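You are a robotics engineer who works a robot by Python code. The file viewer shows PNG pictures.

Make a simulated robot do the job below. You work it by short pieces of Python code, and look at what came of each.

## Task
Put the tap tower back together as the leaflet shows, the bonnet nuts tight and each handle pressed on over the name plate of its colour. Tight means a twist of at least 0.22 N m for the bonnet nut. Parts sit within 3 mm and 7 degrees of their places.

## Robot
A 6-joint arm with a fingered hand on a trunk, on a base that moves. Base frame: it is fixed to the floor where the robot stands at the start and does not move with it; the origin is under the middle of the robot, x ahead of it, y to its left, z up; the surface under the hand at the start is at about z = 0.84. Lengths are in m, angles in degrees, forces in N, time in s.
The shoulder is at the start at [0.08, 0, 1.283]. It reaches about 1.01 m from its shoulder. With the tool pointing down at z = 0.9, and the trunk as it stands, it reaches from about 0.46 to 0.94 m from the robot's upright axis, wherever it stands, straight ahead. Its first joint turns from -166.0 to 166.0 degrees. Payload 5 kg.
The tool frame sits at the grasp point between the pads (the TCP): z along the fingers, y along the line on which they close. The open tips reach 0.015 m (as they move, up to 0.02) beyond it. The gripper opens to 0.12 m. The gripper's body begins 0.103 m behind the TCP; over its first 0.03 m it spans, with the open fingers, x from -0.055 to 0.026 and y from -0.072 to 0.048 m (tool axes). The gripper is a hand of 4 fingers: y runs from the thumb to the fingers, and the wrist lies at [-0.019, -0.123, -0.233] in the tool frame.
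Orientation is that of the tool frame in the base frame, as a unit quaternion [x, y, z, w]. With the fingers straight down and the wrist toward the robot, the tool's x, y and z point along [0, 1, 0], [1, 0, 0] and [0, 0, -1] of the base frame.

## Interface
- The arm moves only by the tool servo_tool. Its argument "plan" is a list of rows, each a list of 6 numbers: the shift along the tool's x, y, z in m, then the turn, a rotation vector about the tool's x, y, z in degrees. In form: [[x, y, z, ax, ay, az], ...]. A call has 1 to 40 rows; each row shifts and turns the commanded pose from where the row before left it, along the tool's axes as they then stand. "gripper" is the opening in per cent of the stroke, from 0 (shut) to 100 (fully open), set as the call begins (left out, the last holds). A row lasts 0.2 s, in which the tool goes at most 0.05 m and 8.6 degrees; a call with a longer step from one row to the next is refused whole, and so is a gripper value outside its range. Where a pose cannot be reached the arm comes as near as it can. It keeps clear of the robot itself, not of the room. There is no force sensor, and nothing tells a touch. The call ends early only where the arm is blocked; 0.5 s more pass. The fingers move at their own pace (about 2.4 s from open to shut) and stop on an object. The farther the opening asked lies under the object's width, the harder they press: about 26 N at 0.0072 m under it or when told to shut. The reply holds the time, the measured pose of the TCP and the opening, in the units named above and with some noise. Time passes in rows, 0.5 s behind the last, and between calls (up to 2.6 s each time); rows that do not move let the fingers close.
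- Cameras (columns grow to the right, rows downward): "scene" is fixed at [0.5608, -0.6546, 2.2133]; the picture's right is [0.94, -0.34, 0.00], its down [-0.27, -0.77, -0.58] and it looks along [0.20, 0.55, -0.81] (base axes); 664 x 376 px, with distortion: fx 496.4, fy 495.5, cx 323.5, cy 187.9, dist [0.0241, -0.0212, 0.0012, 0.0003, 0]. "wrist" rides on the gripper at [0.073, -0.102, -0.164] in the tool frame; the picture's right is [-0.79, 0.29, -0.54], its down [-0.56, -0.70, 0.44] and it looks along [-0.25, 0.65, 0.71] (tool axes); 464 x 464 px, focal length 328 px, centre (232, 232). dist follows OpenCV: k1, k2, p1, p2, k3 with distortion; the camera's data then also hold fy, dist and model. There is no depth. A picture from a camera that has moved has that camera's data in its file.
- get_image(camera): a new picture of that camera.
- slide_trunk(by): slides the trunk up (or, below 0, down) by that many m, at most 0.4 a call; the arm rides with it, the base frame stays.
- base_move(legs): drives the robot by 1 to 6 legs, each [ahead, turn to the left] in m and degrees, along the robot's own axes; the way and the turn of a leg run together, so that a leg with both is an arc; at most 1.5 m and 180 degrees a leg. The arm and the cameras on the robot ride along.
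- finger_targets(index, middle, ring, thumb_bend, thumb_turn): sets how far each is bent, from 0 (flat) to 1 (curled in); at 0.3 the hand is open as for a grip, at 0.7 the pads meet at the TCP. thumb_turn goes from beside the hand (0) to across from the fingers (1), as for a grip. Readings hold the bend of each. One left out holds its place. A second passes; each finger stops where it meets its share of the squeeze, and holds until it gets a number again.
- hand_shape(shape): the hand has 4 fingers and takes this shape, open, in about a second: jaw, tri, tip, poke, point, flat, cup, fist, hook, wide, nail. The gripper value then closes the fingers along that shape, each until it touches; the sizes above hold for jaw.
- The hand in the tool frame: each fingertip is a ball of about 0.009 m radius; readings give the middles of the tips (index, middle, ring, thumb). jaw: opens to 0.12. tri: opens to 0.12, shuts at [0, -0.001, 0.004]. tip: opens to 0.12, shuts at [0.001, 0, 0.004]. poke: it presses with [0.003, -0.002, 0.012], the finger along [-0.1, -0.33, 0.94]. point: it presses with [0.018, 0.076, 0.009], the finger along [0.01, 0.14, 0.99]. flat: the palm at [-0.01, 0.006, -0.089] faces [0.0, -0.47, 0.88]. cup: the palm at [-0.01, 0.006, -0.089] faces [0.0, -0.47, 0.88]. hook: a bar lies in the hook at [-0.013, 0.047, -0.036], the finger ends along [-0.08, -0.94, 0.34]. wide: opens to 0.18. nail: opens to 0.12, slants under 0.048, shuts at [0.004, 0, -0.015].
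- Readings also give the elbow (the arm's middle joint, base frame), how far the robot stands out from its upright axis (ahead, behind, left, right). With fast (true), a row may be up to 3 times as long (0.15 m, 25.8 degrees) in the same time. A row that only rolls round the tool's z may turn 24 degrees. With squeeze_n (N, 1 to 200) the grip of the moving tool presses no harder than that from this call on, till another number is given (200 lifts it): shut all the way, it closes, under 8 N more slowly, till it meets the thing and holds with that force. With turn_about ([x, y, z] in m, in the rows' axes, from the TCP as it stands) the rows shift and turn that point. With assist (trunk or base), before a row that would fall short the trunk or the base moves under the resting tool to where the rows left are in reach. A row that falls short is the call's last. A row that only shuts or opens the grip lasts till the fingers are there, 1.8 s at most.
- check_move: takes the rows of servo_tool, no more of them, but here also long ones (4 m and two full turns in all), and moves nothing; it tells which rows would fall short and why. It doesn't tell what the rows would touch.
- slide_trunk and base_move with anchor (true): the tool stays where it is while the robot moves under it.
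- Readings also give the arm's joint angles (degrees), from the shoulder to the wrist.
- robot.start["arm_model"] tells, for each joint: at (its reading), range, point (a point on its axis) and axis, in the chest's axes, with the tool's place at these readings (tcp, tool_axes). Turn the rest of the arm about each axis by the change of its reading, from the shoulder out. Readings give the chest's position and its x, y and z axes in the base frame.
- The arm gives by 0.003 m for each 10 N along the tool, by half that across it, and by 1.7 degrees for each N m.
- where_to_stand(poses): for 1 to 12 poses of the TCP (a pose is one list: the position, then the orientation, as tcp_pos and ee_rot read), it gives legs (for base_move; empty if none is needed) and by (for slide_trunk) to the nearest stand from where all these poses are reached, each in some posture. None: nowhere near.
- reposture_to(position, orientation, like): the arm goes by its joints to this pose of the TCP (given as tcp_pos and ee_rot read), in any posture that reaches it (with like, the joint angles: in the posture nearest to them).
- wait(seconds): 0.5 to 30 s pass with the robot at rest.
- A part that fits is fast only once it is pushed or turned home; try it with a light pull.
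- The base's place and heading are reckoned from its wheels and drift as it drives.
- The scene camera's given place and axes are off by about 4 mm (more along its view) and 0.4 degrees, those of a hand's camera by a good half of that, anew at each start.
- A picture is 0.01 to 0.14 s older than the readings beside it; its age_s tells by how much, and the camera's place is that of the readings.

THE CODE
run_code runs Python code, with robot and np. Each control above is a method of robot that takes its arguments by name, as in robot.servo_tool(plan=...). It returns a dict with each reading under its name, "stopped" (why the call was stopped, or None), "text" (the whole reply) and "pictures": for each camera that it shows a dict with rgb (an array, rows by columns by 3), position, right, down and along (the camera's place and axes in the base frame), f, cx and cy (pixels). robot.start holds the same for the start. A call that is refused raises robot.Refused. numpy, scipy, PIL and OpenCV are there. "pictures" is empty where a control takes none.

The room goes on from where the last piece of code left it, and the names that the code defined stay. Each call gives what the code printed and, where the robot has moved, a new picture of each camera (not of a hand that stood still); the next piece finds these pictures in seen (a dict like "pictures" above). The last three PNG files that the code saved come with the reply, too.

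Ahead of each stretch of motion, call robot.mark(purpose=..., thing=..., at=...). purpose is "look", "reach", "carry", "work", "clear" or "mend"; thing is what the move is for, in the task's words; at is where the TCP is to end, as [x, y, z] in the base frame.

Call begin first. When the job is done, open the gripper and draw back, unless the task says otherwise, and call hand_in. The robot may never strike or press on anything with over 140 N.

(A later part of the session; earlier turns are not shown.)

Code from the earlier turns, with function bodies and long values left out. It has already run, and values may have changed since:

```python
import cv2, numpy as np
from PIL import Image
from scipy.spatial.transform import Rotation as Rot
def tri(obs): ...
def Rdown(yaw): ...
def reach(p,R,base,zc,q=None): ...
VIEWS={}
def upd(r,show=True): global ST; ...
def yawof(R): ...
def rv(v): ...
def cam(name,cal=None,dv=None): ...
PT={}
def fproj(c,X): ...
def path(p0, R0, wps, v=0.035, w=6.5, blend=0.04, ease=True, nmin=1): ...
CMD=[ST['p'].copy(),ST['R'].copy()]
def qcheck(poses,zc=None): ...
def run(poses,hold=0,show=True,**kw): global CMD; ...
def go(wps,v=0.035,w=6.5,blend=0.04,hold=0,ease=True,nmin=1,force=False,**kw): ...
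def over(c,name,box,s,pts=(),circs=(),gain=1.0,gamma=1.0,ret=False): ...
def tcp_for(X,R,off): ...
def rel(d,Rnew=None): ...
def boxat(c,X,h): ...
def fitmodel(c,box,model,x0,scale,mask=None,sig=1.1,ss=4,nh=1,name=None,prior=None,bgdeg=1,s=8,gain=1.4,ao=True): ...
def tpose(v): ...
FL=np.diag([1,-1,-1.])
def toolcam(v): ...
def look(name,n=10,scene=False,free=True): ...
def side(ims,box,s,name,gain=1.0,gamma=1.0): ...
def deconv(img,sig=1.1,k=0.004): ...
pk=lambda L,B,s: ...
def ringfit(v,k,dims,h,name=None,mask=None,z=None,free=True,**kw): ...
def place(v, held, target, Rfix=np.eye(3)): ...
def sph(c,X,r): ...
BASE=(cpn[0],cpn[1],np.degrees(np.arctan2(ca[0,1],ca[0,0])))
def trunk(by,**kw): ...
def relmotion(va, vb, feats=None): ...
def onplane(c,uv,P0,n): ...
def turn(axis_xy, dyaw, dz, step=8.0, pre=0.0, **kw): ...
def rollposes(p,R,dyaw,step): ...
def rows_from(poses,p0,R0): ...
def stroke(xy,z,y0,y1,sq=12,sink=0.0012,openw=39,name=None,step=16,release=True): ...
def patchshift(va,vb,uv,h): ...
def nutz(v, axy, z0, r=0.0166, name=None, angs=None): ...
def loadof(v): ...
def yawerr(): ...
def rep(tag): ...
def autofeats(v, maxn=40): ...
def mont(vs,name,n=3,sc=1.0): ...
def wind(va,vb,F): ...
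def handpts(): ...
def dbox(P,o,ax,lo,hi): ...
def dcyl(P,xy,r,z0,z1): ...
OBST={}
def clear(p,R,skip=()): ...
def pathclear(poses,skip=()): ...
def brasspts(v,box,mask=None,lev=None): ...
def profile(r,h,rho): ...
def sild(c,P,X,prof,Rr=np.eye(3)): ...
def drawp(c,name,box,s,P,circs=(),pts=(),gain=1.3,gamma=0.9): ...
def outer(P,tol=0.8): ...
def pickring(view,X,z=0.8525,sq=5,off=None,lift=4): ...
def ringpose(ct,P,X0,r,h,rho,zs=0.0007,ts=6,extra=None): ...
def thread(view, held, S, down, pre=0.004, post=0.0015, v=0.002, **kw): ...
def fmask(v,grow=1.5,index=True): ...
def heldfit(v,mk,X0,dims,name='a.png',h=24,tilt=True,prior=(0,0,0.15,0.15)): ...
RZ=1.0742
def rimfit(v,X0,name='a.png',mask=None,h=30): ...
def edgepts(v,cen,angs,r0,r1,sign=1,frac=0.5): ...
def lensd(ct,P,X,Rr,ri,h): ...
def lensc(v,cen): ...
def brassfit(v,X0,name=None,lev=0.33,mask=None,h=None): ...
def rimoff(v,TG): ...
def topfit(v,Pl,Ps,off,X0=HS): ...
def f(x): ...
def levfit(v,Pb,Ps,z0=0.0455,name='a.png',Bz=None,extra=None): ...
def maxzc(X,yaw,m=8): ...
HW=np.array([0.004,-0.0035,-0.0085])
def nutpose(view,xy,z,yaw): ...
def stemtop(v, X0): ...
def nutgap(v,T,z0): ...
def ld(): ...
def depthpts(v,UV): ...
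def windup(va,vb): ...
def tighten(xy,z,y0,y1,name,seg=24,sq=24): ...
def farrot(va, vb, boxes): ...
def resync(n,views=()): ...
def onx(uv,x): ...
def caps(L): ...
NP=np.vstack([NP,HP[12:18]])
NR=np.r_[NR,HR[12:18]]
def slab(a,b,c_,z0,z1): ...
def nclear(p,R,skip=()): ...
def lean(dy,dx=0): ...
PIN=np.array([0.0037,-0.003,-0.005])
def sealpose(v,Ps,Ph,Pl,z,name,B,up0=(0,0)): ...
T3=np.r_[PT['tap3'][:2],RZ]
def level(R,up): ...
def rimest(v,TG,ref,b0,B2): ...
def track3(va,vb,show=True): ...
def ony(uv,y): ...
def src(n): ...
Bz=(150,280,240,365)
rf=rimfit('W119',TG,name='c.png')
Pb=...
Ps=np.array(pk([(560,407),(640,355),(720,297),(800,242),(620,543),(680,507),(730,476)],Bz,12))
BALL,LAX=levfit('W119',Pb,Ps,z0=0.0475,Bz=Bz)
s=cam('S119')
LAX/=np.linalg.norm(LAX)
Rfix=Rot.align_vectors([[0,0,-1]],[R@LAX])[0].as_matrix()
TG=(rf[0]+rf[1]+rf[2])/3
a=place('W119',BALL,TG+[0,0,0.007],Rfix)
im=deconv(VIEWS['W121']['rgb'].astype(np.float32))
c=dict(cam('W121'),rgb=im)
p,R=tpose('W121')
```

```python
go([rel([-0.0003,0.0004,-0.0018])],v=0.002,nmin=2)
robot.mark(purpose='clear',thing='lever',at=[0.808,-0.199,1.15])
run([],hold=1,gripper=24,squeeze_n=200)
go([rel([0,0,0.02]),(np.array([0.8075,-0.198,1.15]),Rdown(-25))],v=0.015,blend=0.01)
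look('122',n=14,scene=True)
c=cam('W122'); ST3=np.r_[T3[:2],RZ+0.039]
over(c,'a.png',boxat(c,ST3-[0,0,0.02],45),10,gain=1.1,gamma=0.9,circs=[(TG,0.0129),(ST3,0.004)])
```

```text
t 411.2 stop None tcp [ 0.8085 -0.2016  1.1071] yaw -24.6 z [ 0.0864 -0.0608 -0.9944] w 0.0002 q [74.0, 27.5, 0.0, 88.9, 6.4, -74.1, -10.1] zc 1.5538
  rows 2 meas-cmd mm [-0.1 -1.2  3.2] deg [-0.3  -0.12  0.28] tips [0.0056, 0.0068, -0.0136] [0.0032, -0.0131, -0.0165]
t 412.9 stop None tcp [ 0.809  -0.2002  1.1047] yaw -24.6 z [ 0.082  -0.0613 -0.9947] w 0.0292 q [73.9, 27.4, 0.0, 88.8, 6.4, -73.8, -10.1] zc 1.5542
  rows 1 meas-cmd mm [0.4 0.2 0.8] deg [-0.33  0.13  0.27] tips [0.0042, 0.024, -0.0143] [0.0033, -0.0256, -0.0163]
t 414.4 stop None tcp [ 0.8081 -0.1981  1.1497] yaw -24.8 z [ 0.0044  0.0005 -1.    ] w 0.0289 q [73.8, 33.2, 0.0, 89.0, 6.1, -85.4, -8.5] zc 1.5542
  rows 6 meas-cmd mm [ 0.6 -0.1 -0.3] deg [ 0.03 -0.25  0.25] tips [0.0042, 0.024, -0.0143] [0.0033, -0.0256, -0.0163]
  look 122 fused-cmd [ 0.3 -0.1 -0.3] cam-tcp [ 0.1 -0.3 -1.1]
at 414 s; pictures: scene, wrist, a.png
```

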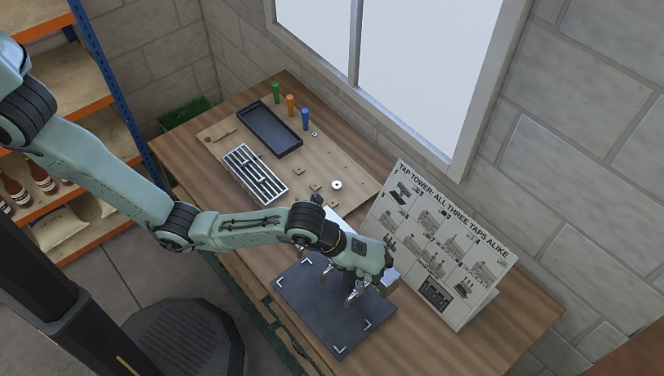

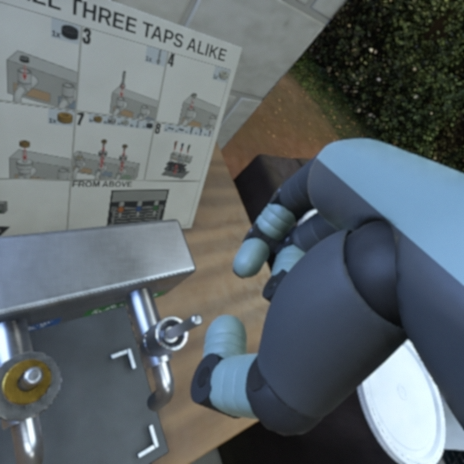

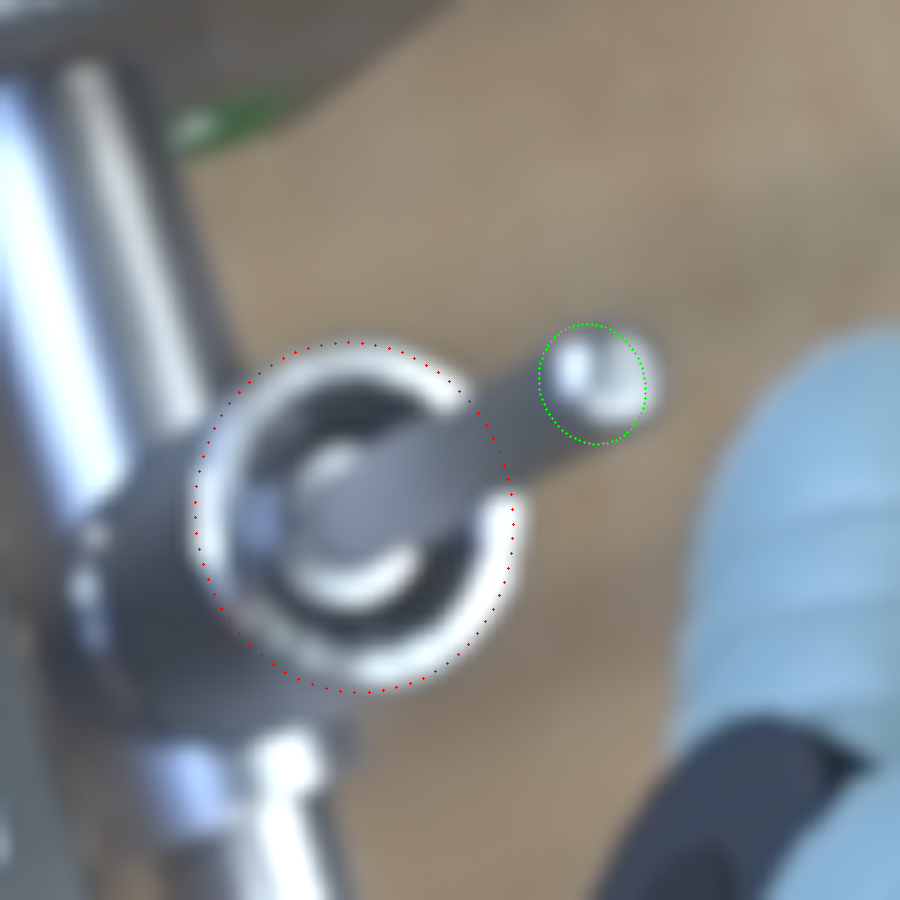

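```python
OBST['stem3']=lambda P: dcyl(P,np.r_[T3[:2],1.07],0.004,0.044) if False else np.hypot(np.clip(np.hypot(P[:,0]-T3[0],P[:,1]-T3[1])-0.004,0,None),np.clip(P[:,2]-1.114,0,None))
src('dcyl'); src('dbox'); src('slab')
c=cam('W118')
Xw,dm_,e=ringfit('W118','wash3',(0.0095,0.0042,0.0046),22,name='a.png',free=True); print(Xw,dm_,e,PT['wash3'])
print(NP.round(3)[::7],NR[::7])
for yw in (-30,-24,-18,-12,-6,0,20,40,55):
  for ln in (0,-8,-14):
    R=lean(ln)@Rdown(yw); p=tcp_for(np.r_[Xw[:2],0.8578],R,PIN)
    print(yw,ln,nclear(p,R),nclear(p+[0,0,0.03],R),nclear(p+[0,0,0.06],R),[int(reach(p,R,BASE,zc)[0]) for zc in (1.44,1.42,1.40,1.38,1.35)])
```

```text
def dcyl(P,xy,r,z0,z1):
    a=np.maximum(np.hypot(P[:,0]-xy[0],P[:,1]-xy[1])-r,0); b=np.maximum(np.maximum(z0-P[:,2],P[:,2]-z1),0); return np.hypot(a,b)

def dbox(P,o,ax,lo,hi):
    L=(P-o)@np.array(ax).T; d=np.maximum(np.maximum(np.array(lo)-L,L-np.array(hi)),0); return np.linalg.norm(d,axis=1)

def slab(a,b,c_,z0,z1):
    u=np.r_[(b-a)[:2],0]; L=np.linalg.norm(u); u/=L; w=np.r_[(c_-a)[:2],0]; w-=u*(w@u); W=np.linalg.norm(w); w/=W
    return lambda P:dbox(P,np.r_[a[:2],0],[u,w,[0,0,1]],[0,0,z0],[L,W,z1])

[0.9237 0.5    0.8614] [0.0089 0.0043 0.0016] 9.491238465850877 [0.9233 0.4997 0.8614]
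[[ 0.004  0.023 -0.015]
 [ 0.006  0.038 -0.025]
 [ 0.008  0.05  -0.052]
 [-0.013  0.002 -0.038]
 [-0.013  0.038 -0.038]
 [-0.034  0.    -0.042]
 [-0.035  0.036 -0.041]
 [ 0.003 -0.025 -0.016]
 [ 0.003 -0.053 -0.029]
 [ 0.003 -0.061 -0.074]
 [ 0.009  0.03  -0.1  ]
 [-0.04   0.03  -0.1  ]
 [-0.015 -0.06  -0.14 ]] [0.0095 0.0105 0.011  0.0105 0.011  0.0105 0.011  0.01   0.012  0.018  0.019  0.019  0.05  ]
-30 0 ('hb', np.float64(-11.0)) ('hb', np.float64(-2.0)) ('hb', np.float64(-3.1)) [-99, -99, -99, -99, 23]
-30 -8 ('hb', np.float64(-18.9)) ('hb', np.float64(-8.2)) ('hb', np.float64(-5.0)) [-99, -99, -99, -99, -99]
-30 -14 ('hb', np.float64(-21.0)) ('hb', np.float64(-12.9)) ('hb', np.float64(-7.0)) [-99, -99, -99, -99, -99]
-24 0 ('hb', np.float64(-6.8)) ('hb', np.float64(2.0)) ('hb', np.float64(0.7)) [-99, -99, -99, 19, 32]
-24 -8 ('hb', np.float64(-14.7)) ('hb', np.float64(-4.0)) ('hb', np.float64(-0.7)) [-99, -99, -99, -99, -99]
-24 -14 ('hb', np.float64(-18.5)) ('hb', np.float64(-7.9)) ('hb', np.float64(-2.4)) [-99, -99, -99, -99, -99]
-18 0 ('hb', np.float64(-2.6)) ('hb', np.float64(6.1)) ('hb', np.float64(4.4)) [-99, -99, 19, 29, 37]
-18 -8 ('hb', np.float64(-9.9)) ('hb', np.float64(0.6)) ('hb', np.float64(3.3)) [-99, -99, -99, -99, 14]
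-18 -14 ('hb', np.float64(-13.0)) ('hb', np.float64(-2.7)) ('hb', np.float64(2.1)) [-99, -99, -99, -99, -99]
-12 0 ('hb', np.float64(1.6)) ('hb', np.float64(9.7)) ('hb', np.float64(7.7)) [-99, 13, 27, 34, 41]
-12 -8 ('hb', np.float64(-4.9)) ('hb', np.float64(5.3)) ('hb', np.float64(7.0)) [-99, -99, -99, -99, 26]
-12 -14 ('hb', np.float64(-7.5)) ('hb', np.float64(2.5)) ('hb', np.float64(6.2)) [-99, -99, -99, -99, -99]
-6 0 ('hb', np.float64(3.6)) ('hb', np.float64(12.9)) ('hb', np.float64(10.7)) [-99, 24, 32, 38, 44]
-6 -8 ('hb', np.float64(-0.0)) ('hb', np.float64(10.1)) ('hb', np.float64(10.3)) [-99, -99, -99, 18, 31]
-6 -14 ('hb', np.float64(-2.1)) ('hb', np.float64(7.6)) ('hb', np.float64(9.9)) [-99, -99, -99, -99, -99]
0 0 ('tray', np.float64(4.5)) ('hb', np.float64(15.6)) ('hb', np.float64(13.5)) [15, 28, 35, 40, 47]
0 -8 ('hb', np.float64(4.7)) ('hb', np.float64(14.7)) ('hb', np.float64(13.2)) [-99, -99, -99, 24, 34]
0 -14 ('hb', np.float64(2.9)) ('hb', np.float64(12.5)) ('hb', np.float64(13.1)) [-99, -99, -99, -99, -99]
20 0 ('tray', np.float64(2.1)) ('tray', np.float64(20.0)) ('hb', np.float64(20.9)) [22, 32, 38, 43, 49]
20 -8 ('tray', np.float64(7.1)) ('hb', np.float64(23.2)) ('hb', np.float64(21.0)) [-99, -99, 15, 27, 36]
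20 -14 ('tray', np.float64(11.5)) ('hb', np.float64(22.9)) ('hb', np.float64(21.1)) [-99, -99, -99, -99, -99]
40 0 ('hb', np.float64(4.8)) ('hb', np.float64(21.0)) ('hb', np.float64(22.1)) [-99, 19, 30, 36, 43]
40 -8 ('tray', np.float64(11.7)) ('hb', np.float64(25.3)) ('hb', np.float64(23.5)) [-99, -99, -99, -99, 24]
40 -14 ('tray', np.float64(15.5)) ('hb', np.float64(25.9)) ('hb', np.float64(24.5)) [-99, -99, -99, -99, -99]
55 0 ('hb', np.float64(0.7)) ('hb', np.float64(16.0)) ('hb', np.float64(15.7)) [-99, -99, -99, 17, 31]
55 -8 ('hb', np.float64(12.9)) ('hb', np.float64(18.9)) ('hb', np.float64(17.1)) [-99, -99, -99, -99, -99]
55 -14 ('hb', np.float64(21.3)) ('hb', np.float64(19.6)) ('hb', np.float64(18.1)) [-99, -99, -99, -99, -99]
at 414 s; pictures: a.png
```

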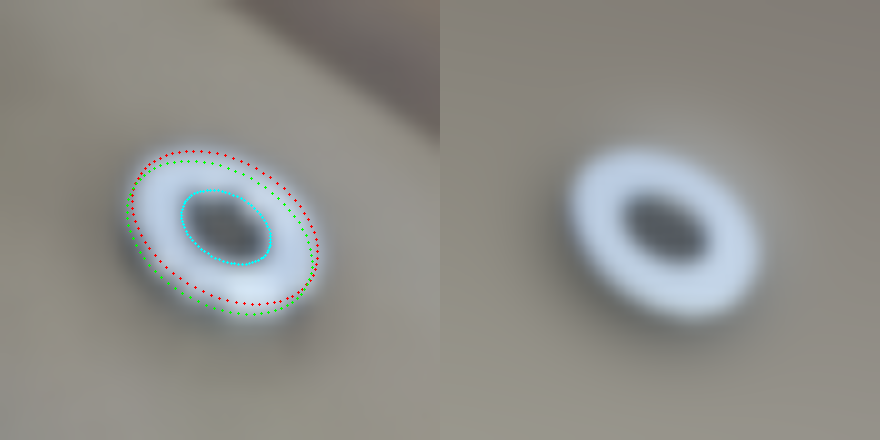

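```python
print(PT['btop'],PT['trBR'],PT['trBL'],PT['trFR'])
for z in (0.86,0.88,0.90,0.93,0.95):
    print(z,round(float(0.05-OBST['hb'](np.array([[PT['btop'][0]+0.05,PT['btop'][1],z]]))[0]),4))
c=cam('W118'); Xb=PT['btop']
over(c,'a.png',(50,10,170,200),6,circs=[(Xb,0.0135),(np.r_[Xb[:2],0.857],0.0085),(Xw,0.009)],pts=[PT['trBR']],gain=1.3)
best=[]
for yw in range(-24,70,6):
  for dy in (-12,-8,-4,0,4):
    for dx in (-12,-8,-4,0,4,8,12):
      R=lean(dy,dx)@Rdown(yw); p=tcp_for(np.r_[Xw[:2],0.8578],R,PIN)
      best.append((min(nclear(p+[0,0,h],R)[1] for h in(0,0.015,0.03,0.06,0.09)),yw,dy,dx))
best.sort(reverse=True)
for cl,yw,dy,dx in [b for b in best if abs(b[2])+abs(b[3])<=12][:40]:
    R=lean(dy,dx)@Rdown(yw); p=tcp_for(np.r_[Xw[:2],0.8578],R,PIN)
    print(cl,yw,dy,dx,nclear(p,R)[0],R[:,2].round(2),[int(reach(p,R,BASE,zc)[0]) for zc in (1.42,1.40,1.38,1.35,1.32)])
```

```text
[0.9032 0.5396 0.9529] [0.8691 0.4697 0.8824] [0.7784 0.7213 0.8835] [0.7662 0.4334 0.883 ]
0.86 0.0088
0.88 0.0099
0.9 0.011
0.93 0.0132
0.95 0.0132
19.2 48 -12 0 tray [-0.21  0.   -0.98] [-99, -99, -99, -99, -99]
17.6 54 -12 0 hb [-0.21  0.   -0.98] [-99, -99, -99, -99, -99]
17.0 48 -8 4 tray [-0.14  0.07 -0.99] [-99, -99, -99, -99, 27]
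16.5 54 -8 4 hb [-0.14  0.07 -0.99] [-99, -99, -99, -99, 11]
15.4 48 -4 8 tray [-0.07  0.14 -0.99] [-99, -99, 17, 31, 39]
15.3 42 -12 0 tray [-0.21  0.   -0.98] [-99, -99, -99, -99, -99]
15.0 60 -12 0 hb [-0.21  0.   -0.98] [-99, -99, -99, -99, -99]
14.7 54 -4 8 hb [-0.07  0.14 -0.99] [-99, -99, -99, 22, 33]
14.3 60 -8 4 hb [-0.14  0.07 -0.99] [-99, -99, -99, -99, -99]
14.1 48 0 12 tray [ 0.    0.21 -0.98] [-99, 22, 31, 40, 46]
14.0 48 -8 0 hb [-0.14  0.   -0.99] [-99, -99, -99, -99, 24]
13.0 54 -8 0 hb [-0.14  0.   -0.99] [-99, -99, -99, -99, -99]
12.9 48 -4 4 hb [-0.07  0.07 -1.  ] [-99, -99, 14, 30, 38]
12.9 42 -8 0 tray [-0.14  0.   -0.99] [-99, -99, -99, 21, 31]
12.7 42 -8 4 tray [-0.14  0.07 -0.99] [-99, -99, -99, 25, 34]
12.5 54 0 12 hb [ 0.    0.21 -0.98] [-99, -99, 22, 34, 41]
12.3 66 -12 0 hb [-0.21  0.   -0.98] [-99, -99, -99, -99, -99]
12.3 36 -12 0 tray [-0.21  0.   -0.98] [-99, -99, -99, -99, 24]
12.0 48 0 8 hb [ 0.    0.14 -0.99] [-99, 22, 31, 40, 46]
11.5 66 -8 4 hb [-0.14  0.07 -0.99] [-99, -99, -99, -99, -99]
11.3 60 -8 0 hb [-0.14  0.   -0.99] [-99, -99, -99, -99, -99]
11.2 60 -4 8 hb [-0.07  0.14 -0.99] [-99, -99, -99, -99, 23]
10.7 42 -4 8 tray [-0.07  0.14 -0.99] [-99, 16, 28, 37, 43]
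10.7 42 -4 4 tray [-0.07  0.07 -1.  ] [-99, -99, 26, 36, 42]
10.6 54 -4 4 hb [-0.07  0.07 -1.  ] [-99, -99, -99, 21, 32]
10.6 30 -12 0 tray [-0.21  0.   -0.98] [-99, -99, -99, 16, 29]
10.4 12 -12 0 tray [-0.21  0.   -0.98] [-99, -99, -99, 26, 34]
10.3 48 -8 -4 hb [-0.14 -0.07 -0.99] [-99, -99, -99, -99, 18]
10.3 42 -8 -4 hb [-0.14 -0.07 -0.99] [-99, -99, -99, -99, 28]
10.1 36 -8 -4 hb [-0.14 -0.07 -0.99] [-99, -99, -99, 24, 33]
10.0 24 -12 0 tray [-0.21  0.   -0.98] [-99, -99, -99, 23, 32]
10.0 18 -12 0 tray [-0.21  0.   -0.98] [-99, -99, -99, 25, 34]
9.7 36 -8 0 tray [-0.14  0.   -0.99] [-99, -99, -99, 28, 36]
9.6 42 -4 0 hb [-0.07  0.   -1.  ] [-99, -99, 24, 34, 40]
9.6 -12 -4 8 hb [-0.07  0.14 -0.99] [22, 31, 37, 43, 44]
9.2 60 0 12 hb [ 0.    0.21 -0.98] [-99, -99, -99, 25, 35]
9.2 54 -8 -4 hb [-0.14 -0.07 -0.99] [-99, -99, -99, -99, -99]
9.2 36 -8 4 tray [-0.14  0.07 -0.99] [-99, -99, 18, 31, 38]
9.1 30 -8 -4 tray [-0.14 -0.07 -0.99] [-99, -99, -99, 28, 36]
9.0 66 -8 0 hb [-0.14  0.   -0.99] [-99, -99, -99, -99, -99]
at 414 s; pictures: a.png
```

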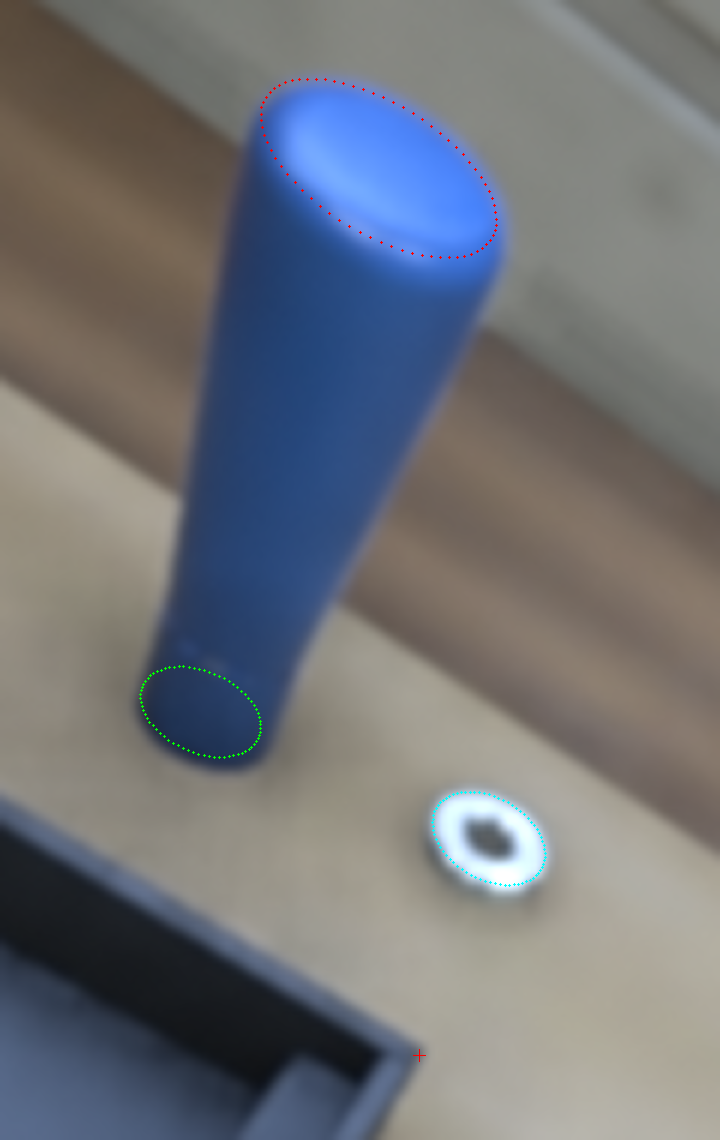

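```python
def hobs(X):
    return lambda P: np.hypot(np.clip(np.hypot(P[:,0]-X[0],P[:,1]-X[1])-np.interp(P[:,2],[0.856,0.872,0.945,0.955],[0.0095,0.0095,0.0147,0.0135]),-1,None)*(1),0)*np.sign(np.hypot(P[:,0]-X[0],P[:,1]-X[1])-np.interp(P[:,2],[0.856,0.872,0.945,0.955],[0.0095,0.0095,0.0147,0.0135])) if False else np.hypot(np.clip(np.hypot(P[:,0]-X[0],P[:,1]-X[1])-np.interp(P[:,2],[0.856,0.872,0.945,0.955],[0.0095,0.0095,0.0147,0.0135]),0,None),np.clip(P[:,2]-0.955,0,None))
OBST['hb']=hobs(PT['btop']+[-0.0005,-0.0005,0]); OBST['ho']=hobs(PT['otop']); OBST['hg']=hobs(PT['gtop'])
def Rw(yw,roll,pitch=0): return Rdown(yw)@rv([np.radians(pitch),np.radians(roll),0])
best=[]
for yw in range(-30,70,4):
  for ro in (-12,-8,-4,0,4,8,12):
    for pi in (-3,0,3):
      R=Rw(yw,ro,pi); p=tcp_for(np.r_[Xw[:2],0.8578],R,PIN)
      best.append((min(nclear(p+[0,0,h],R)[1] for h in(0,0.015,0.03,0.06,0.09)),yw,ro,pi))
best.sort(reverse=True); n=0
for cl,yw,ro,pi in best:
    R=Rw(yw,ro,pi); p=tcp_for(np.r_[Xw[:2],0.8578],R,PIN); m=[int(reach(p,R,BASE,zc)[0]) for zc in (1.44,1.42,1.40,1.38,1.35)]
    if m[-2]>10:
        P=p+NP@R.T; print(cl,yw,ro,pi,{k:(round(1000*float((OBST[k](P)-NR).min()),1),int((OBST[k](P)-NR).argmin())//7) for k in('hb','tray')},R[:,2].round(2),m); n+=1
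    if n>24: break
```

```text
13.6 46 8 -3 {'hb': (18.9, 10), 'tray': (13.6, 8)} [-0.06  0.13 -0.99] [-99, -99, -99, 23, 34]
12.5 46 4 0 {'hb': (12.5, 10), 'tray': (12.9, 8)} [-0.05  0.05 -1.  ] [-99, -99, -99, 24, 34]
11.9 42 12 -3 {'hb': (26.8, 10), 'tray': (11.9, 8)} [-0.1   0.19 -0.98] [-99, -99, -99, 22, 34]
11.7 46 4 -3 {'hb': (12.0, 10), 'tray': (11.7, 8)} [-0.01  0.09 -1.  ] [-99, -99, 22, 31, 39]
11.5 42 8 0 {'hb': (20.6, 10), 'tray': (11.5, 7)} [-0.09  0.1  -0.99] [-99, -99, -99, 23, 34]
11.2 42 4 3 {'hb': (13.9, 10), 'tray': (11.2, 7)} [-0.09  0.02 -1.  ] [-99, -99, -99, 21, 32]
11.0 50 4 0 {'hb': (11.0, 10), 'tray': (16.2, 8)} [-0.05  0.04 -1.  ] [-99, -99, -99, 13, 30]
10.9 50 4 -3 {'hb': (10.9, 10), 'tray': (15.2, 8)} [-0.02  0.08 -1.  ] [-99, -99, -99, 25, 35]
10.1 42 8 -3 {'hb': (20.0, 10), 'tray': (10.1, 8)} [-0.05  0.14 -0.99] [-99, -99, 21, 30, 39]
9.9 42 4 0 {'hb': (13.8, 10), 'tray': (9.9, 8)} [-0.05  0.05 -1.  ] [-99, -99, 20, 30, 38]
9.9 38 12 0 {'hb': (28.5, 10), 'tray': (9.9, 7)} [-0.13  0.16 -0.98] [-99, -99, -99, 22, 33]
9.9 38 8 3 {'hb': (21.8, 10), 'tray': (9.9, 7)} [-0.13  0.08 -0.99] [-99, -99, -99, 19, 32]
9.7 54 4 -3 {'hb': (9.7, 10), 'tray': (18.8, 8)} [-0.03  0.08 -1.  ] [-99, -99, -99, 13, 30]
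9.5 -18 12 3 {'hb': (14.4, 7), 'tray': (9.5, 8)} [ 0.01  0.21 -0.98] [25, 34, 39, 44, 49]
9.3 -14 8 3 {'hb': (14.2, 9), 'tray': (9.3, 8)} [-0.02  0.15 -0.99] [16, 29, 36, 41, 47]
9.1 -10 4 3 {'hb': (10.2, 9), 'tray': (9.1, 8)} [-0.04  0.08 -1.  ] [-99, 23, 31, 37, 44]
9.0 -18 8 3 {'hb': (11.5, 9), 'tray': (10.9, 8)} [-0.01  0.15 -0.99] [-99, 27, 34, 39, 46]
8.9 -18 8 0 {'hb': (12.6, 9), 'tray': (8.9, 8)} [ 0.04  0.13 -0.99] [20, 30, 37, 42, 48]
8.8 38 4 3 {'hb': (14.9, 10), 'tray': (8.8, 7)} [-0.08  0.02 -1.  ] [-99, -99, 12, 27, 36]
8.6 38 8 0 {'hb': (21.5, 10), 'tray': (8.6, 8)} [-0.09  0.11 -0.99] [-99, -99, 19, 29, 38]
8.5 38 12 -3 {'hb': (27.8, 10), 'tray': (8.5, 8)} [-0.09  0.2  -0.98] [-99, -99, 20, 30, 39]
8.5 34 12 3 {'hb': (29.6, 10), 'tray': (8.5, 7)} [-0.16  0.14 -0.98] [-99, -99, -99, 19, 32]
8.4 42 4 -3 {'hb': (13.1, 10), 'tray': (8.4, 8)} [-0.01  0.09 -1.  ] [-99, 17, 29, 35, 43]
8.4 -14 4 0 {'hb': (9.0, 9), 'tray': (8.4, 8)} [ 0.02  0.07 -1.  ] [-99, 25, 33, 39, 45]
8.0 -10 8 3 {'hb': (16.7, 9), 'tray': (8.0, 8)} [-0.03  0.15 -0.99] [20, 30, 37, 42, 48]
at 414 s; pictures: none, as the robot has not moved
```

```python
RW3=Rw(45,4,0); pw=tcp_for(np.r_[Xw[:2],0.8578],RW3,PIN); DZ=0.18
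wps=[(np.array([0.82,-0.10,1.175]),Rdown(-15)),(np.array([0.89,0.30,1.165]),Rdown(28)),(pw+[0,0,DZ+0.095],RW3)]
ps=path(*CMD,wps,0.045,7.5,0.08)
print(len(ps),qcheck(ps)[0],min([nclear(p,R_) for p,R_ in ps],key=lambda a:a[1]),pathclear(ps))
assert qcheck(ps)[0].min()>5
robot.mark(purpose='reach',thing='white washer',at=[float(x) for x in pw])
run(ps); trunk(-DZ)
look('123',n=12,scene=True)
c=cam('W123')
over(c,'a.png',(60,130,330,400),4,circs=[(PT['btop'],0.0142),(np.r_[PT['btop'][:2],0.857],0.0095),(Xw,0.009)],pts=[PT['trBR']],gain=1.1)
```

```text
18 [28 26 24 22 21 21 21 22 22 23 24 26 29 32 35 40 43 46] ('stem3', np.float64(48.9)) ('stem3', np.float64(0.038))
t 418.6 stop None tcp [0.928  0.4999 1.1294] yaw 44.8 z [-0.0491  0.0485 -0.9976] w 0.0289 q [19.3, 50.9, 0.0, 51.3, 19.0, -70.0, -25.1] zc 1.5542
  rows 18 meas-cmd mm [-0.2  0.2  1.8] deg [-0.05 -0.01 -0.18] tips [0.0042, 0.024, -0.0143] [0.0033, -0.0256, -0.0163]
t 421.5 stop None tcp [0.9277 0.4997 0.9493] yaw 44.8 z [-0.0491  0.0485 -0.9976] w 0.0289 q [19.3, 51.0, 0.0, 50.8, 19.0, -69.7, -25.2] zc 1.3749
  meas-cmd [-0.5 -0.   1. ]
  look 123 fused-cmd [0.  0.  0.4] cam-tcp [ 1.2  0.1 -0.1]
at 422 s; pictures: scene, wrist, a.png
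```

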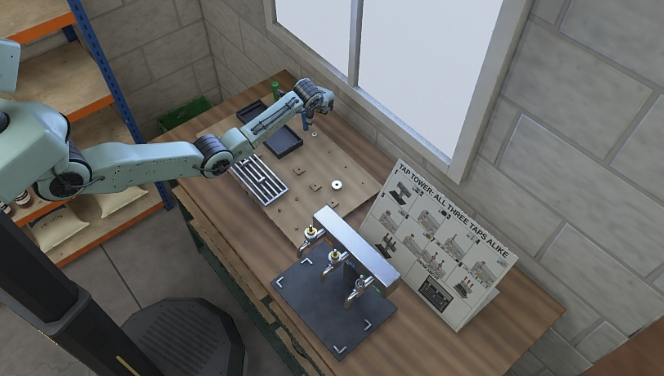

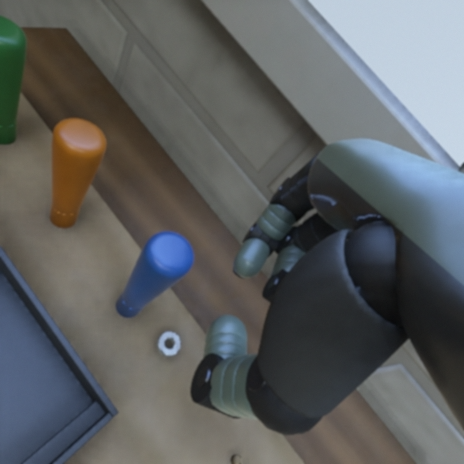

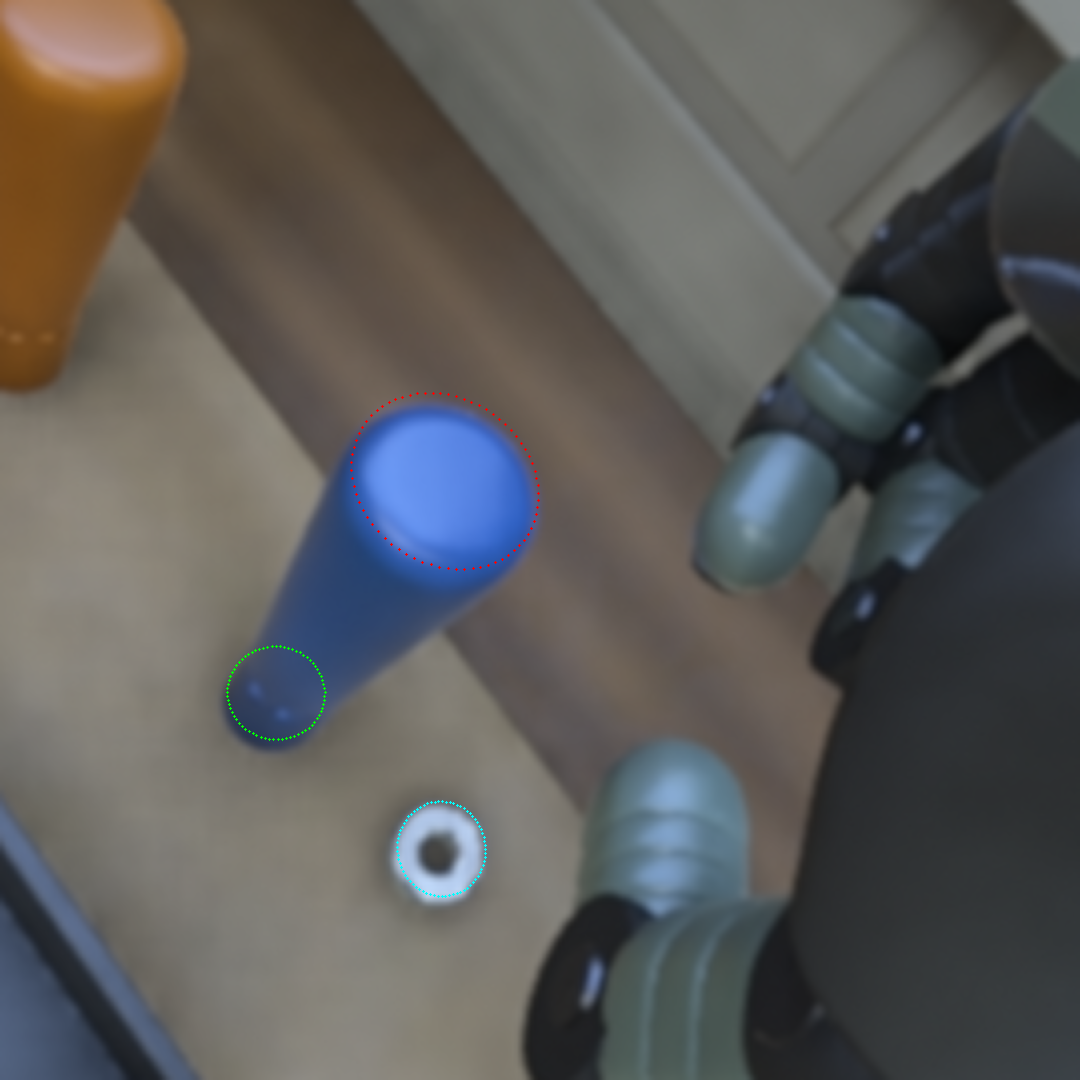

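```python
Xw1,dm_,e=ringfit('W123',Xw,(0.0092,0.0042,0.0046),18,free=False); print(Xw1,Xw)
a=place('W123',PIN,np.r_[Xw1[:2],0.8578+0.025]); print(a[0],nclear(*a))
go([a],v=0.022)
look('124',n=14,scene=False)
Xw2,dm_,e=ringfit('W124',Xw1,(0.0092,0.0042,0.0046),24,name='a.png',free=True,mask=fmask('W124')); print(Xw2,dm_,e)
print(tri([(cam('W118'),fproj(cam('W118'),Xw)[0]),(cam('W123'),fproj(cam('W123'),Xw1)[0]),(cam('W124'),fproj(cam('W124'),Xw2)[0])]))
```

```text
[0.9228 0.4993 0.8614] [0.9237 0.5    0.8614]
[0.9272 0.499  0.8772] ('tray', np.float64(20.8))
t 423.1 stop None tcp [0.9266 0.4987 0.877 ] yaw 44.8 z [-0.0491  0.0485 -0.9976] w 0.0289 q [19.3, 50.9, 0.0, 38.9, 21.1, -58.4, -29.8] zc 1.3748
  rows 6 meas-cmd mm [-0.6 -0.3 -0.2] deg [-0.07  0.   -0.17] tips [0.0042, 0.024, -0.0143] [0.0033, -0.0256, -0.0163]
  look 124 fused-cmd [-0.2 -0.1 -0.2] cam-tcp [ 0.4  0.2 -0.9]
[0.9224 0.4992 0.8614] [0.0091 0.0044 0.0045] 5.786079816181903
(array([0.9216, 0.499 , 0.8635]), [array([-0.1,  0.2]), array([-0.3,  0.2]), array([ 0.6, -0.4])])
at 423 s; pictures: scene, wrist, a.png
```

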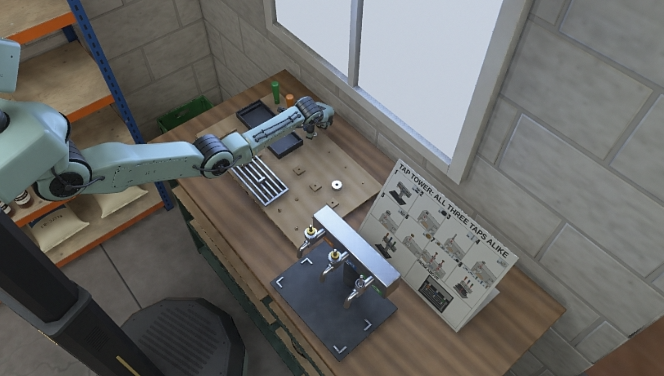

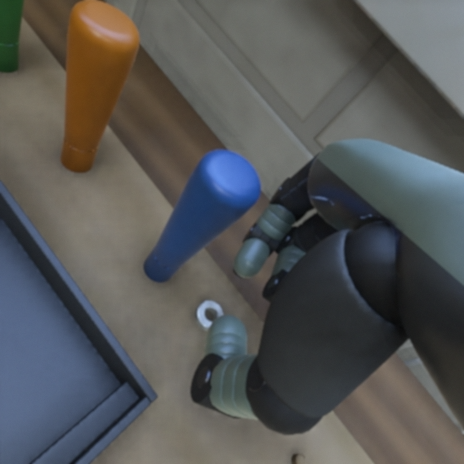

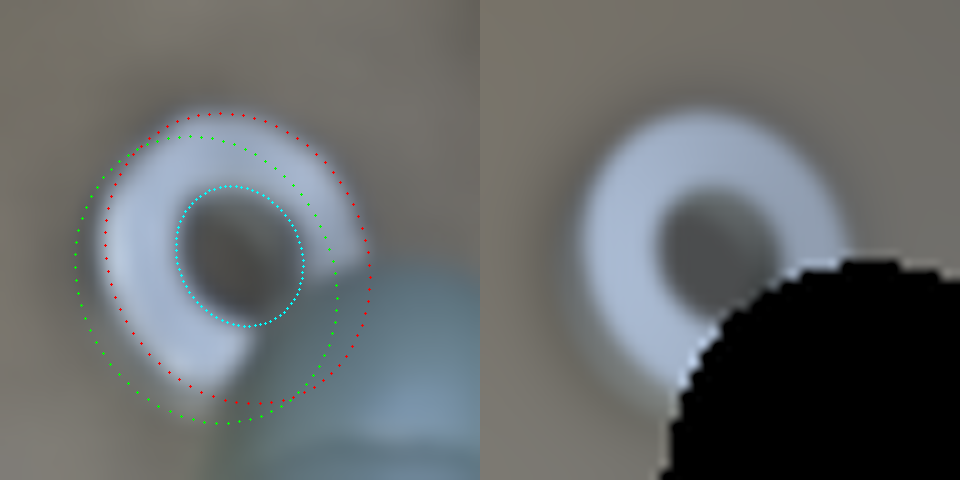

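```python
p,R=place('W124',PIN,[0.9221,0.4991,0.8582])
go([(p+[0,0,0.010],R),(p,R)],v=0.008,blend=0.004)
run([],hold=1,gripper=0,squeeze_n=5)
RPICK=ST['R'].copy()
robot.mark(purpose='carry',thing='white washer',at=[0.81,-0.198,1.073])
go([rel([0,0,0.032])],v=0.008,ease=False)
t=np.array(ST['fingertips']); print('tips apart %.1f'%(1000*np.linalg.norm(t[0]-t[3])))
look('125',n=16)
side([VIEWS[k]['rgb'] for k in ['W87','W125']],(185,255,275,345),8,'a.png',gain=1.4,gamma=0.85)
print(VIEWS['W87']['st']['fingertips'])
```

```text
t 424.6 stop None tcp [0.9261 0.499  0.8531] yaw 44.8 z [-0.0491  0.0485 -0.9976] w 0.0289 q [19.3, 51.8, 0.0, 33.1, 22.3, -53.8, -32.0] zc 1.3748
  rows 5 meas-cmd mm [-0.7  0.1 -0.1] deg [-0.05 -0.01 -0.17] tips [0.0042, 0.024, -0.0143] [0.0033, -0.0256, -0.0163]
t 426.3 stop None tcp [0.9262 0.4987 0.8532] yaw 44.8 z [-0.0491  0.0485 -0.9976] w 0.0081 q [19.3, 51.8, 0.0, 33.1, 22.3, -53.8, -32.0] zc 1.3748
  rows 1 meas-cmd mm [-0.6 -0.2  0. ] deg [-0.05 -0.01 -0.17] tips [0.0041, 0.0123, -0.0141] [0.0031, -0.0188, -0.0165]
t 427.7 stop None tcp [0.9265 0.4994 0.8862] yaw 44.8 z [-0.0483  0.0504 -0.9976] w 0.0072 q [19.3, 50.4, 0.0, 41.2, 20.7, -60.1, -29.1] zc 1.3748
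  rows 5 meas-cmd mm [-0.3  0.5  1. ] deg [ 0.05 -0.05 -0.18] tips [0.0041, 0.0123, -0.0141] [0.0031, -0.0188, -0.0165]
tips apart 31.2
  look 125 fused-cmd [-0.  -0.1  0.3] cam-tcp [ 0.4 -1.3 -0.6]
[[0.0051, 0.011, -0.0138], [-0.0116, -0.005, -0.0668], [-0.0322, -0.0073, -0.0762], [0.003, -0.0189, -0.0164]]
at 428 s; pictures: scene, wrist, a.png
```

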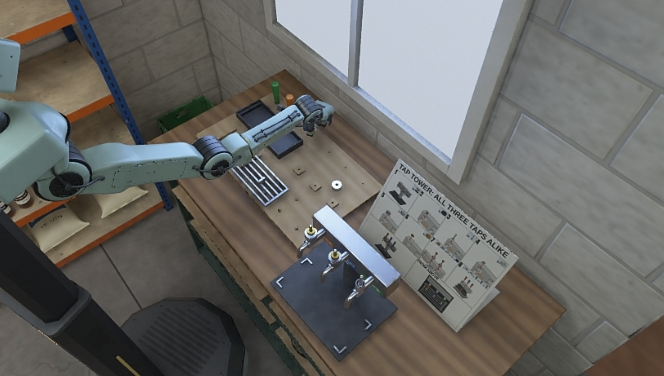

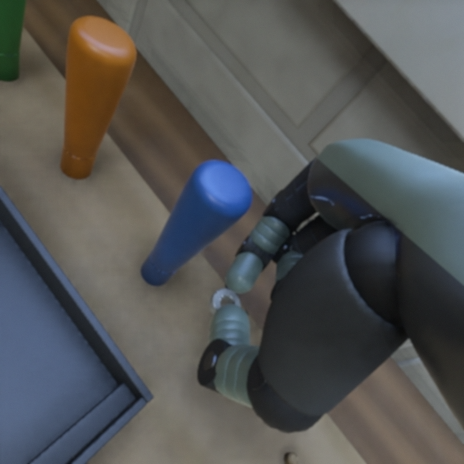

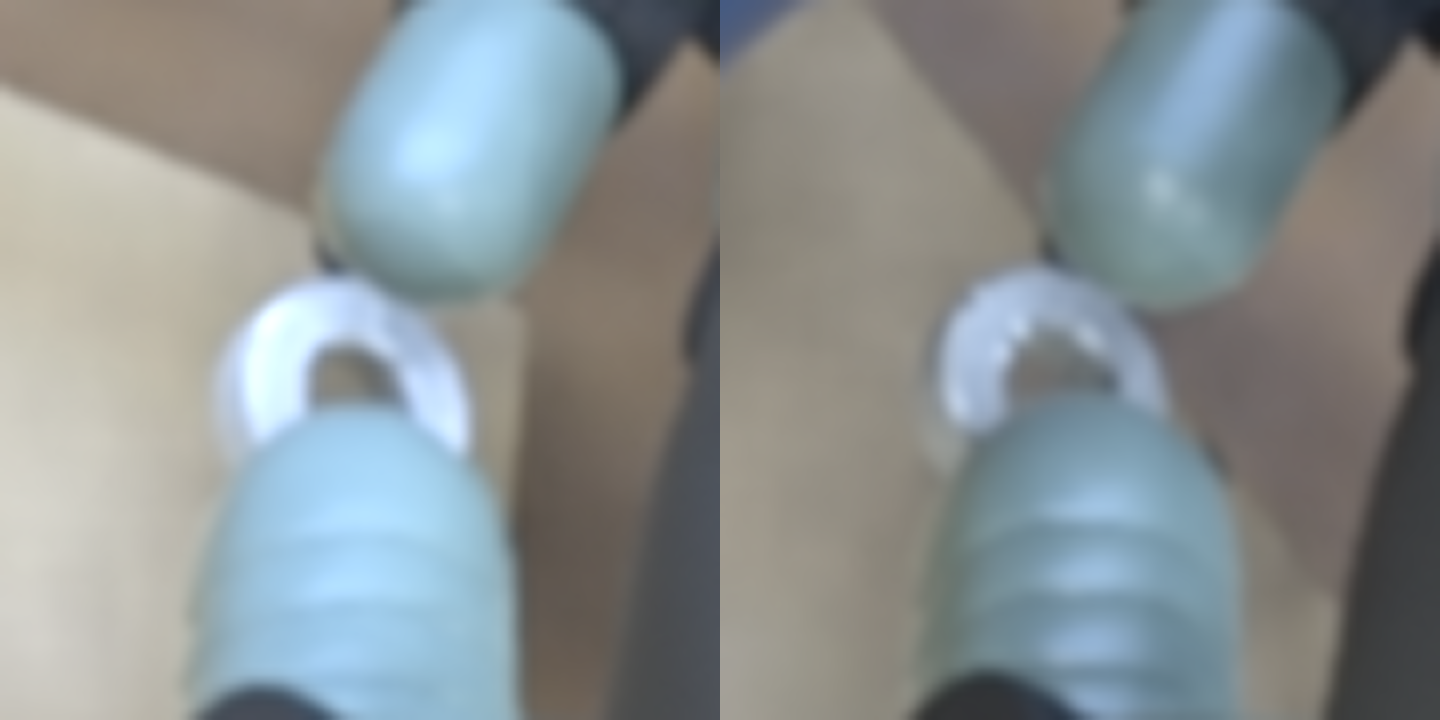

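```python
HW3,ax3,tl,e=heldfit('W125',fmask('W125'),(0.0052,-0.0035,-0.0085),(0.0091,0.0043,0.0046),name='b.png'); print(HW3,ax3,tl,e,HW)
UP=RPICK.T@np.array([0,0,1.]); print('up at pick',UP)
```

```text
[ 0.0051 -0.0048 -0.0085] [ 0.1283  0.1135 -0.9852] [6.5339 7.3864] 5.942017398355932 [ 0.004  -0.0035 -0.0085]
up at pick [ 0.069  -0.0006 -0.9976]
at 428 s; pictures: b.png
```

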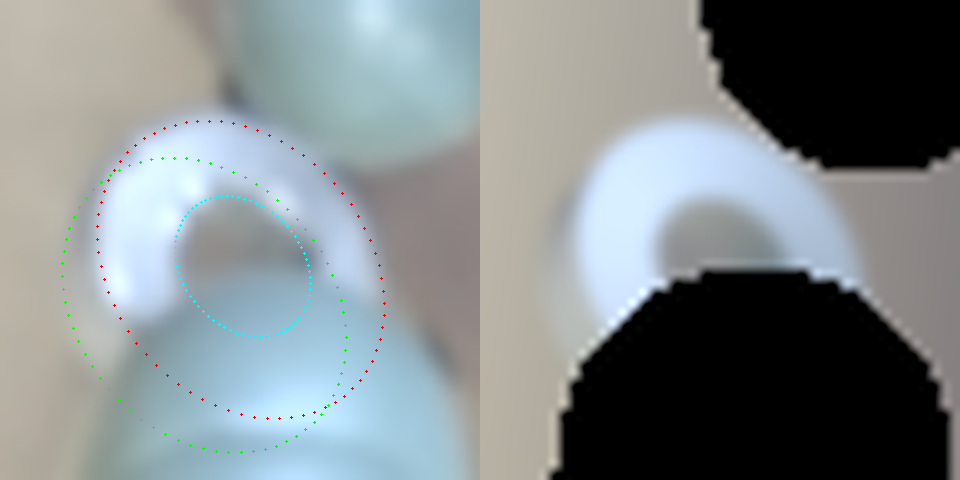

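```python
def heldfit2(v,mk,X0,dims,up,name='a.png',h=24):
    ct=toolcam(v); X0=FL@np.array(X0); Rr=Rot.align_vectors([FL@up],[[0,0,1]])[0].as_matrix()
    x,e=fitmodel(ct,boxat(ct,X0,h),lambda x:(np.r_[x[:2],X0[2]],Rr,[(dims[0],dims[1],-dims[2],0)]),[X0[0],X0[1]],[0.0005,0.0005],mask=mk,name=name,s=10,sig=0.9,gain=1.5,ao=False)
    return FL@np.r_[x[:2],X0[2]],e
HW3,e=heldfit2('W125',fmask('W125'),(0.0052,-0.0035,-0.0085),(0.0091,0.0044,0.0046),UP,name='b.png'); print(HW3,e)
ims=[]
for v,k in (('W37','wash1'),('W86','wash2'),('W123',None),('W124',None)):
    c=cam(v); X=Xw2 if k is None else PT.get(k)
    if X is None: continue
    try: ims.append(cv2.resize(over(dict(rgb=deconv(c['rgb'].astype(np.float32))),None,boxat(c,X,20),10,ret=True),(400,400)))
    except Exception as ex: print(v,ex)
Image.fromarray(np.hstack(ims)).save('a.png'); print([k for k in PT if 'wash' in k])
```

```text
[ 0.0051 -0.0052 -0.0085] 6.198721460752587
['wash1', 'wash2', 'wash3']
at 428 s; pictures: b.png, a.png
```

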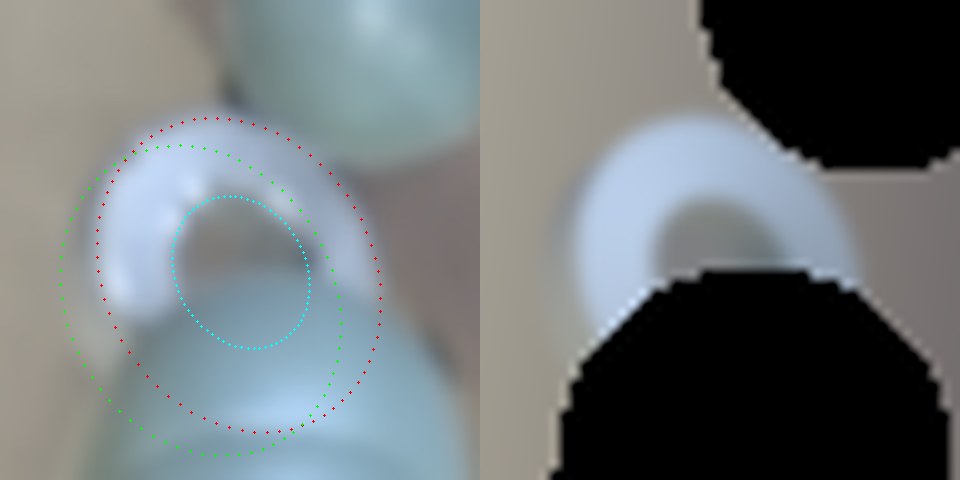

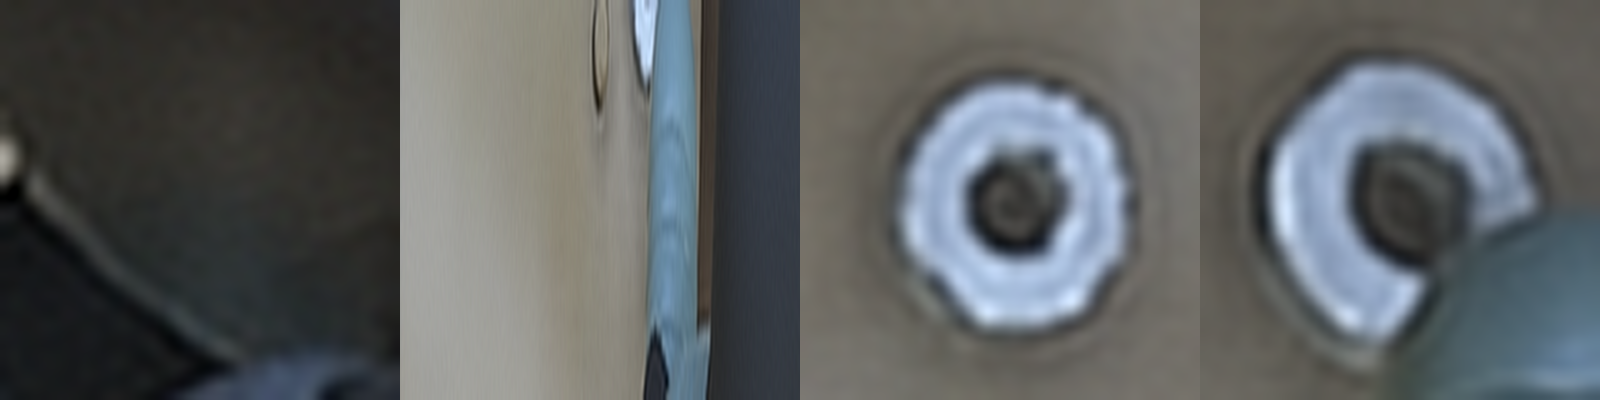

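```python
print(heldfit2('W87',fmask('W87'),(0.004,-0.0035,-0.0085),(0.0091,0.0044,0.0046),np.array([0,0,-1.]),name='a.png'))
print(heldfit('W87',fmask('W87'),(0.004,-0.0035,-0.0085),(0.0091,0.0044,0.0046),name='b.png'))
for k in ['W%d'%i for i in list(range(36,44))+list(range(84,92))]:
    if k in VIEWS:
        s=VIEWS[k]['st']; print(k,s['t'],s['shape'],np.round(s['tcp_pos'],4),round(yawof(s['R']),1),s['grip_width'],s['fingertips'][0],s['fingertips'][3])
side([deconv(VIEWS[k]['rgb'].astype(np.float32)) for k in ['W39','W87','W125']],(200,275,255,325),10,'c.png',gain=1.2,gamma=0.9)
```

```text
(array([ 0.0035, -0.0049, -0.0085]), 10.362643190797503)
(array([ 0.0035, -0.0044, -0.0085]), array([ 0.186 ,  0.1783, -0.9662]), array([10.3346, 10.7815]), 9.467427510147003)
W36 74.8 nail [0.9214 0.3307 0.8792] -21.9 0.0294 [0.0037, 0.024, -0.0146] [0.0025, -0.0254, -0.0164]
W37 76.2 nail [0.9277 0.3283 0.8521] -21.9 0.0294 [0.0037, 0.024, -0.0146] [0.0025, -0.0254, -0.0164]
W38 77.9 nail [0.9264 0.3269 0.8532] -21.9 0.0105 [0.0044, 0.012, -0.0151] [0.0022, -0.0181, -0.0159]
W39 79.3 nail [0.9266 0.3292 0.8841] -21.9 0.0107 [0.0048, 0.0129, -0.0149] [0.0024, -0.0176, -0.0168]
W40 83.0 nail [ 0.7393 -0.0225  1.1151] -17.2 0.0085 [0.0052, 0.0119, -0.0141] [0.0026, -0.0173, -0.0157]
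W41 84.3 nail [ 0.7412 -0.0227  1.105 ] -17.2 0.0085 [0.0052, 0.0119, -0.0141] [0.0026, -0.0173, -0.0157]
W42 86.2 nail [ 0.7423 -0.0224  1.0735] -17.2 0.0085 [0.0052, 0.0119, -0.0141] [0.0026, -0.0173, -0.0157]
W43 89.3 nail [ 0.7426 -0.0226  1.1484] -17.2 0.0273 [0.004, 0.023, -0.0148] [0.0032, -0.0234, -0.0165]
W84 244.6 nail [ 0.7742 -0.1103  1.1043] -20.5 0.0283 [0.0042, 0.0236, -0.0145] [0.0035, -0.0249, -0.0154]
W85 246.2 nail [ 0.7736 -0.1109  1.1516] -20.3 0.0283 [0.0042, 0.0236, -0.0145] [0.0035, -0.0249, -0.0154]
W86 252.9 nail [1.03   0.2156 0.8789] 8.0 0.0283 [0.0042, 0.0236, -0.0145] [0.0035, -0.0249, -0.0154]
W87 258.2 nail [1.0275 0.2174 0.8847] 8.0 0.0076 [0.0051, 0.011, -0.0138] [0.003, -0.0189, -0.0164]
W88 265.0 nail [ 0.7737 -0.1117  1.1275] -20.0 0.0071 [0.0042, 0.0114, -0.0132] [0.0029, -0.0172, -0.0169]
W89 267.6 nail [ 0.775  -0.1118  1.1013] -20.0 0.0076 [0.0051, 0.0123, -0.0136] [0.0031, -0.0184, -0.0158]
W90 271.1 nail [ 0.776  -0.1119  1.0737] -20.0 0.0269 [0.0045, 0.0232, -0.0151] [0.0028, -0.0233, -0.0156]
W91 272.6 nail [ 0.7752 -0.113   1.1512] -20.0 0.0269 [0.0045, 0.0232, -0.0151] [0.0028, -0.0233, -0.0156]
at 428 s; pictures: a.png, b.png, c.png
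```

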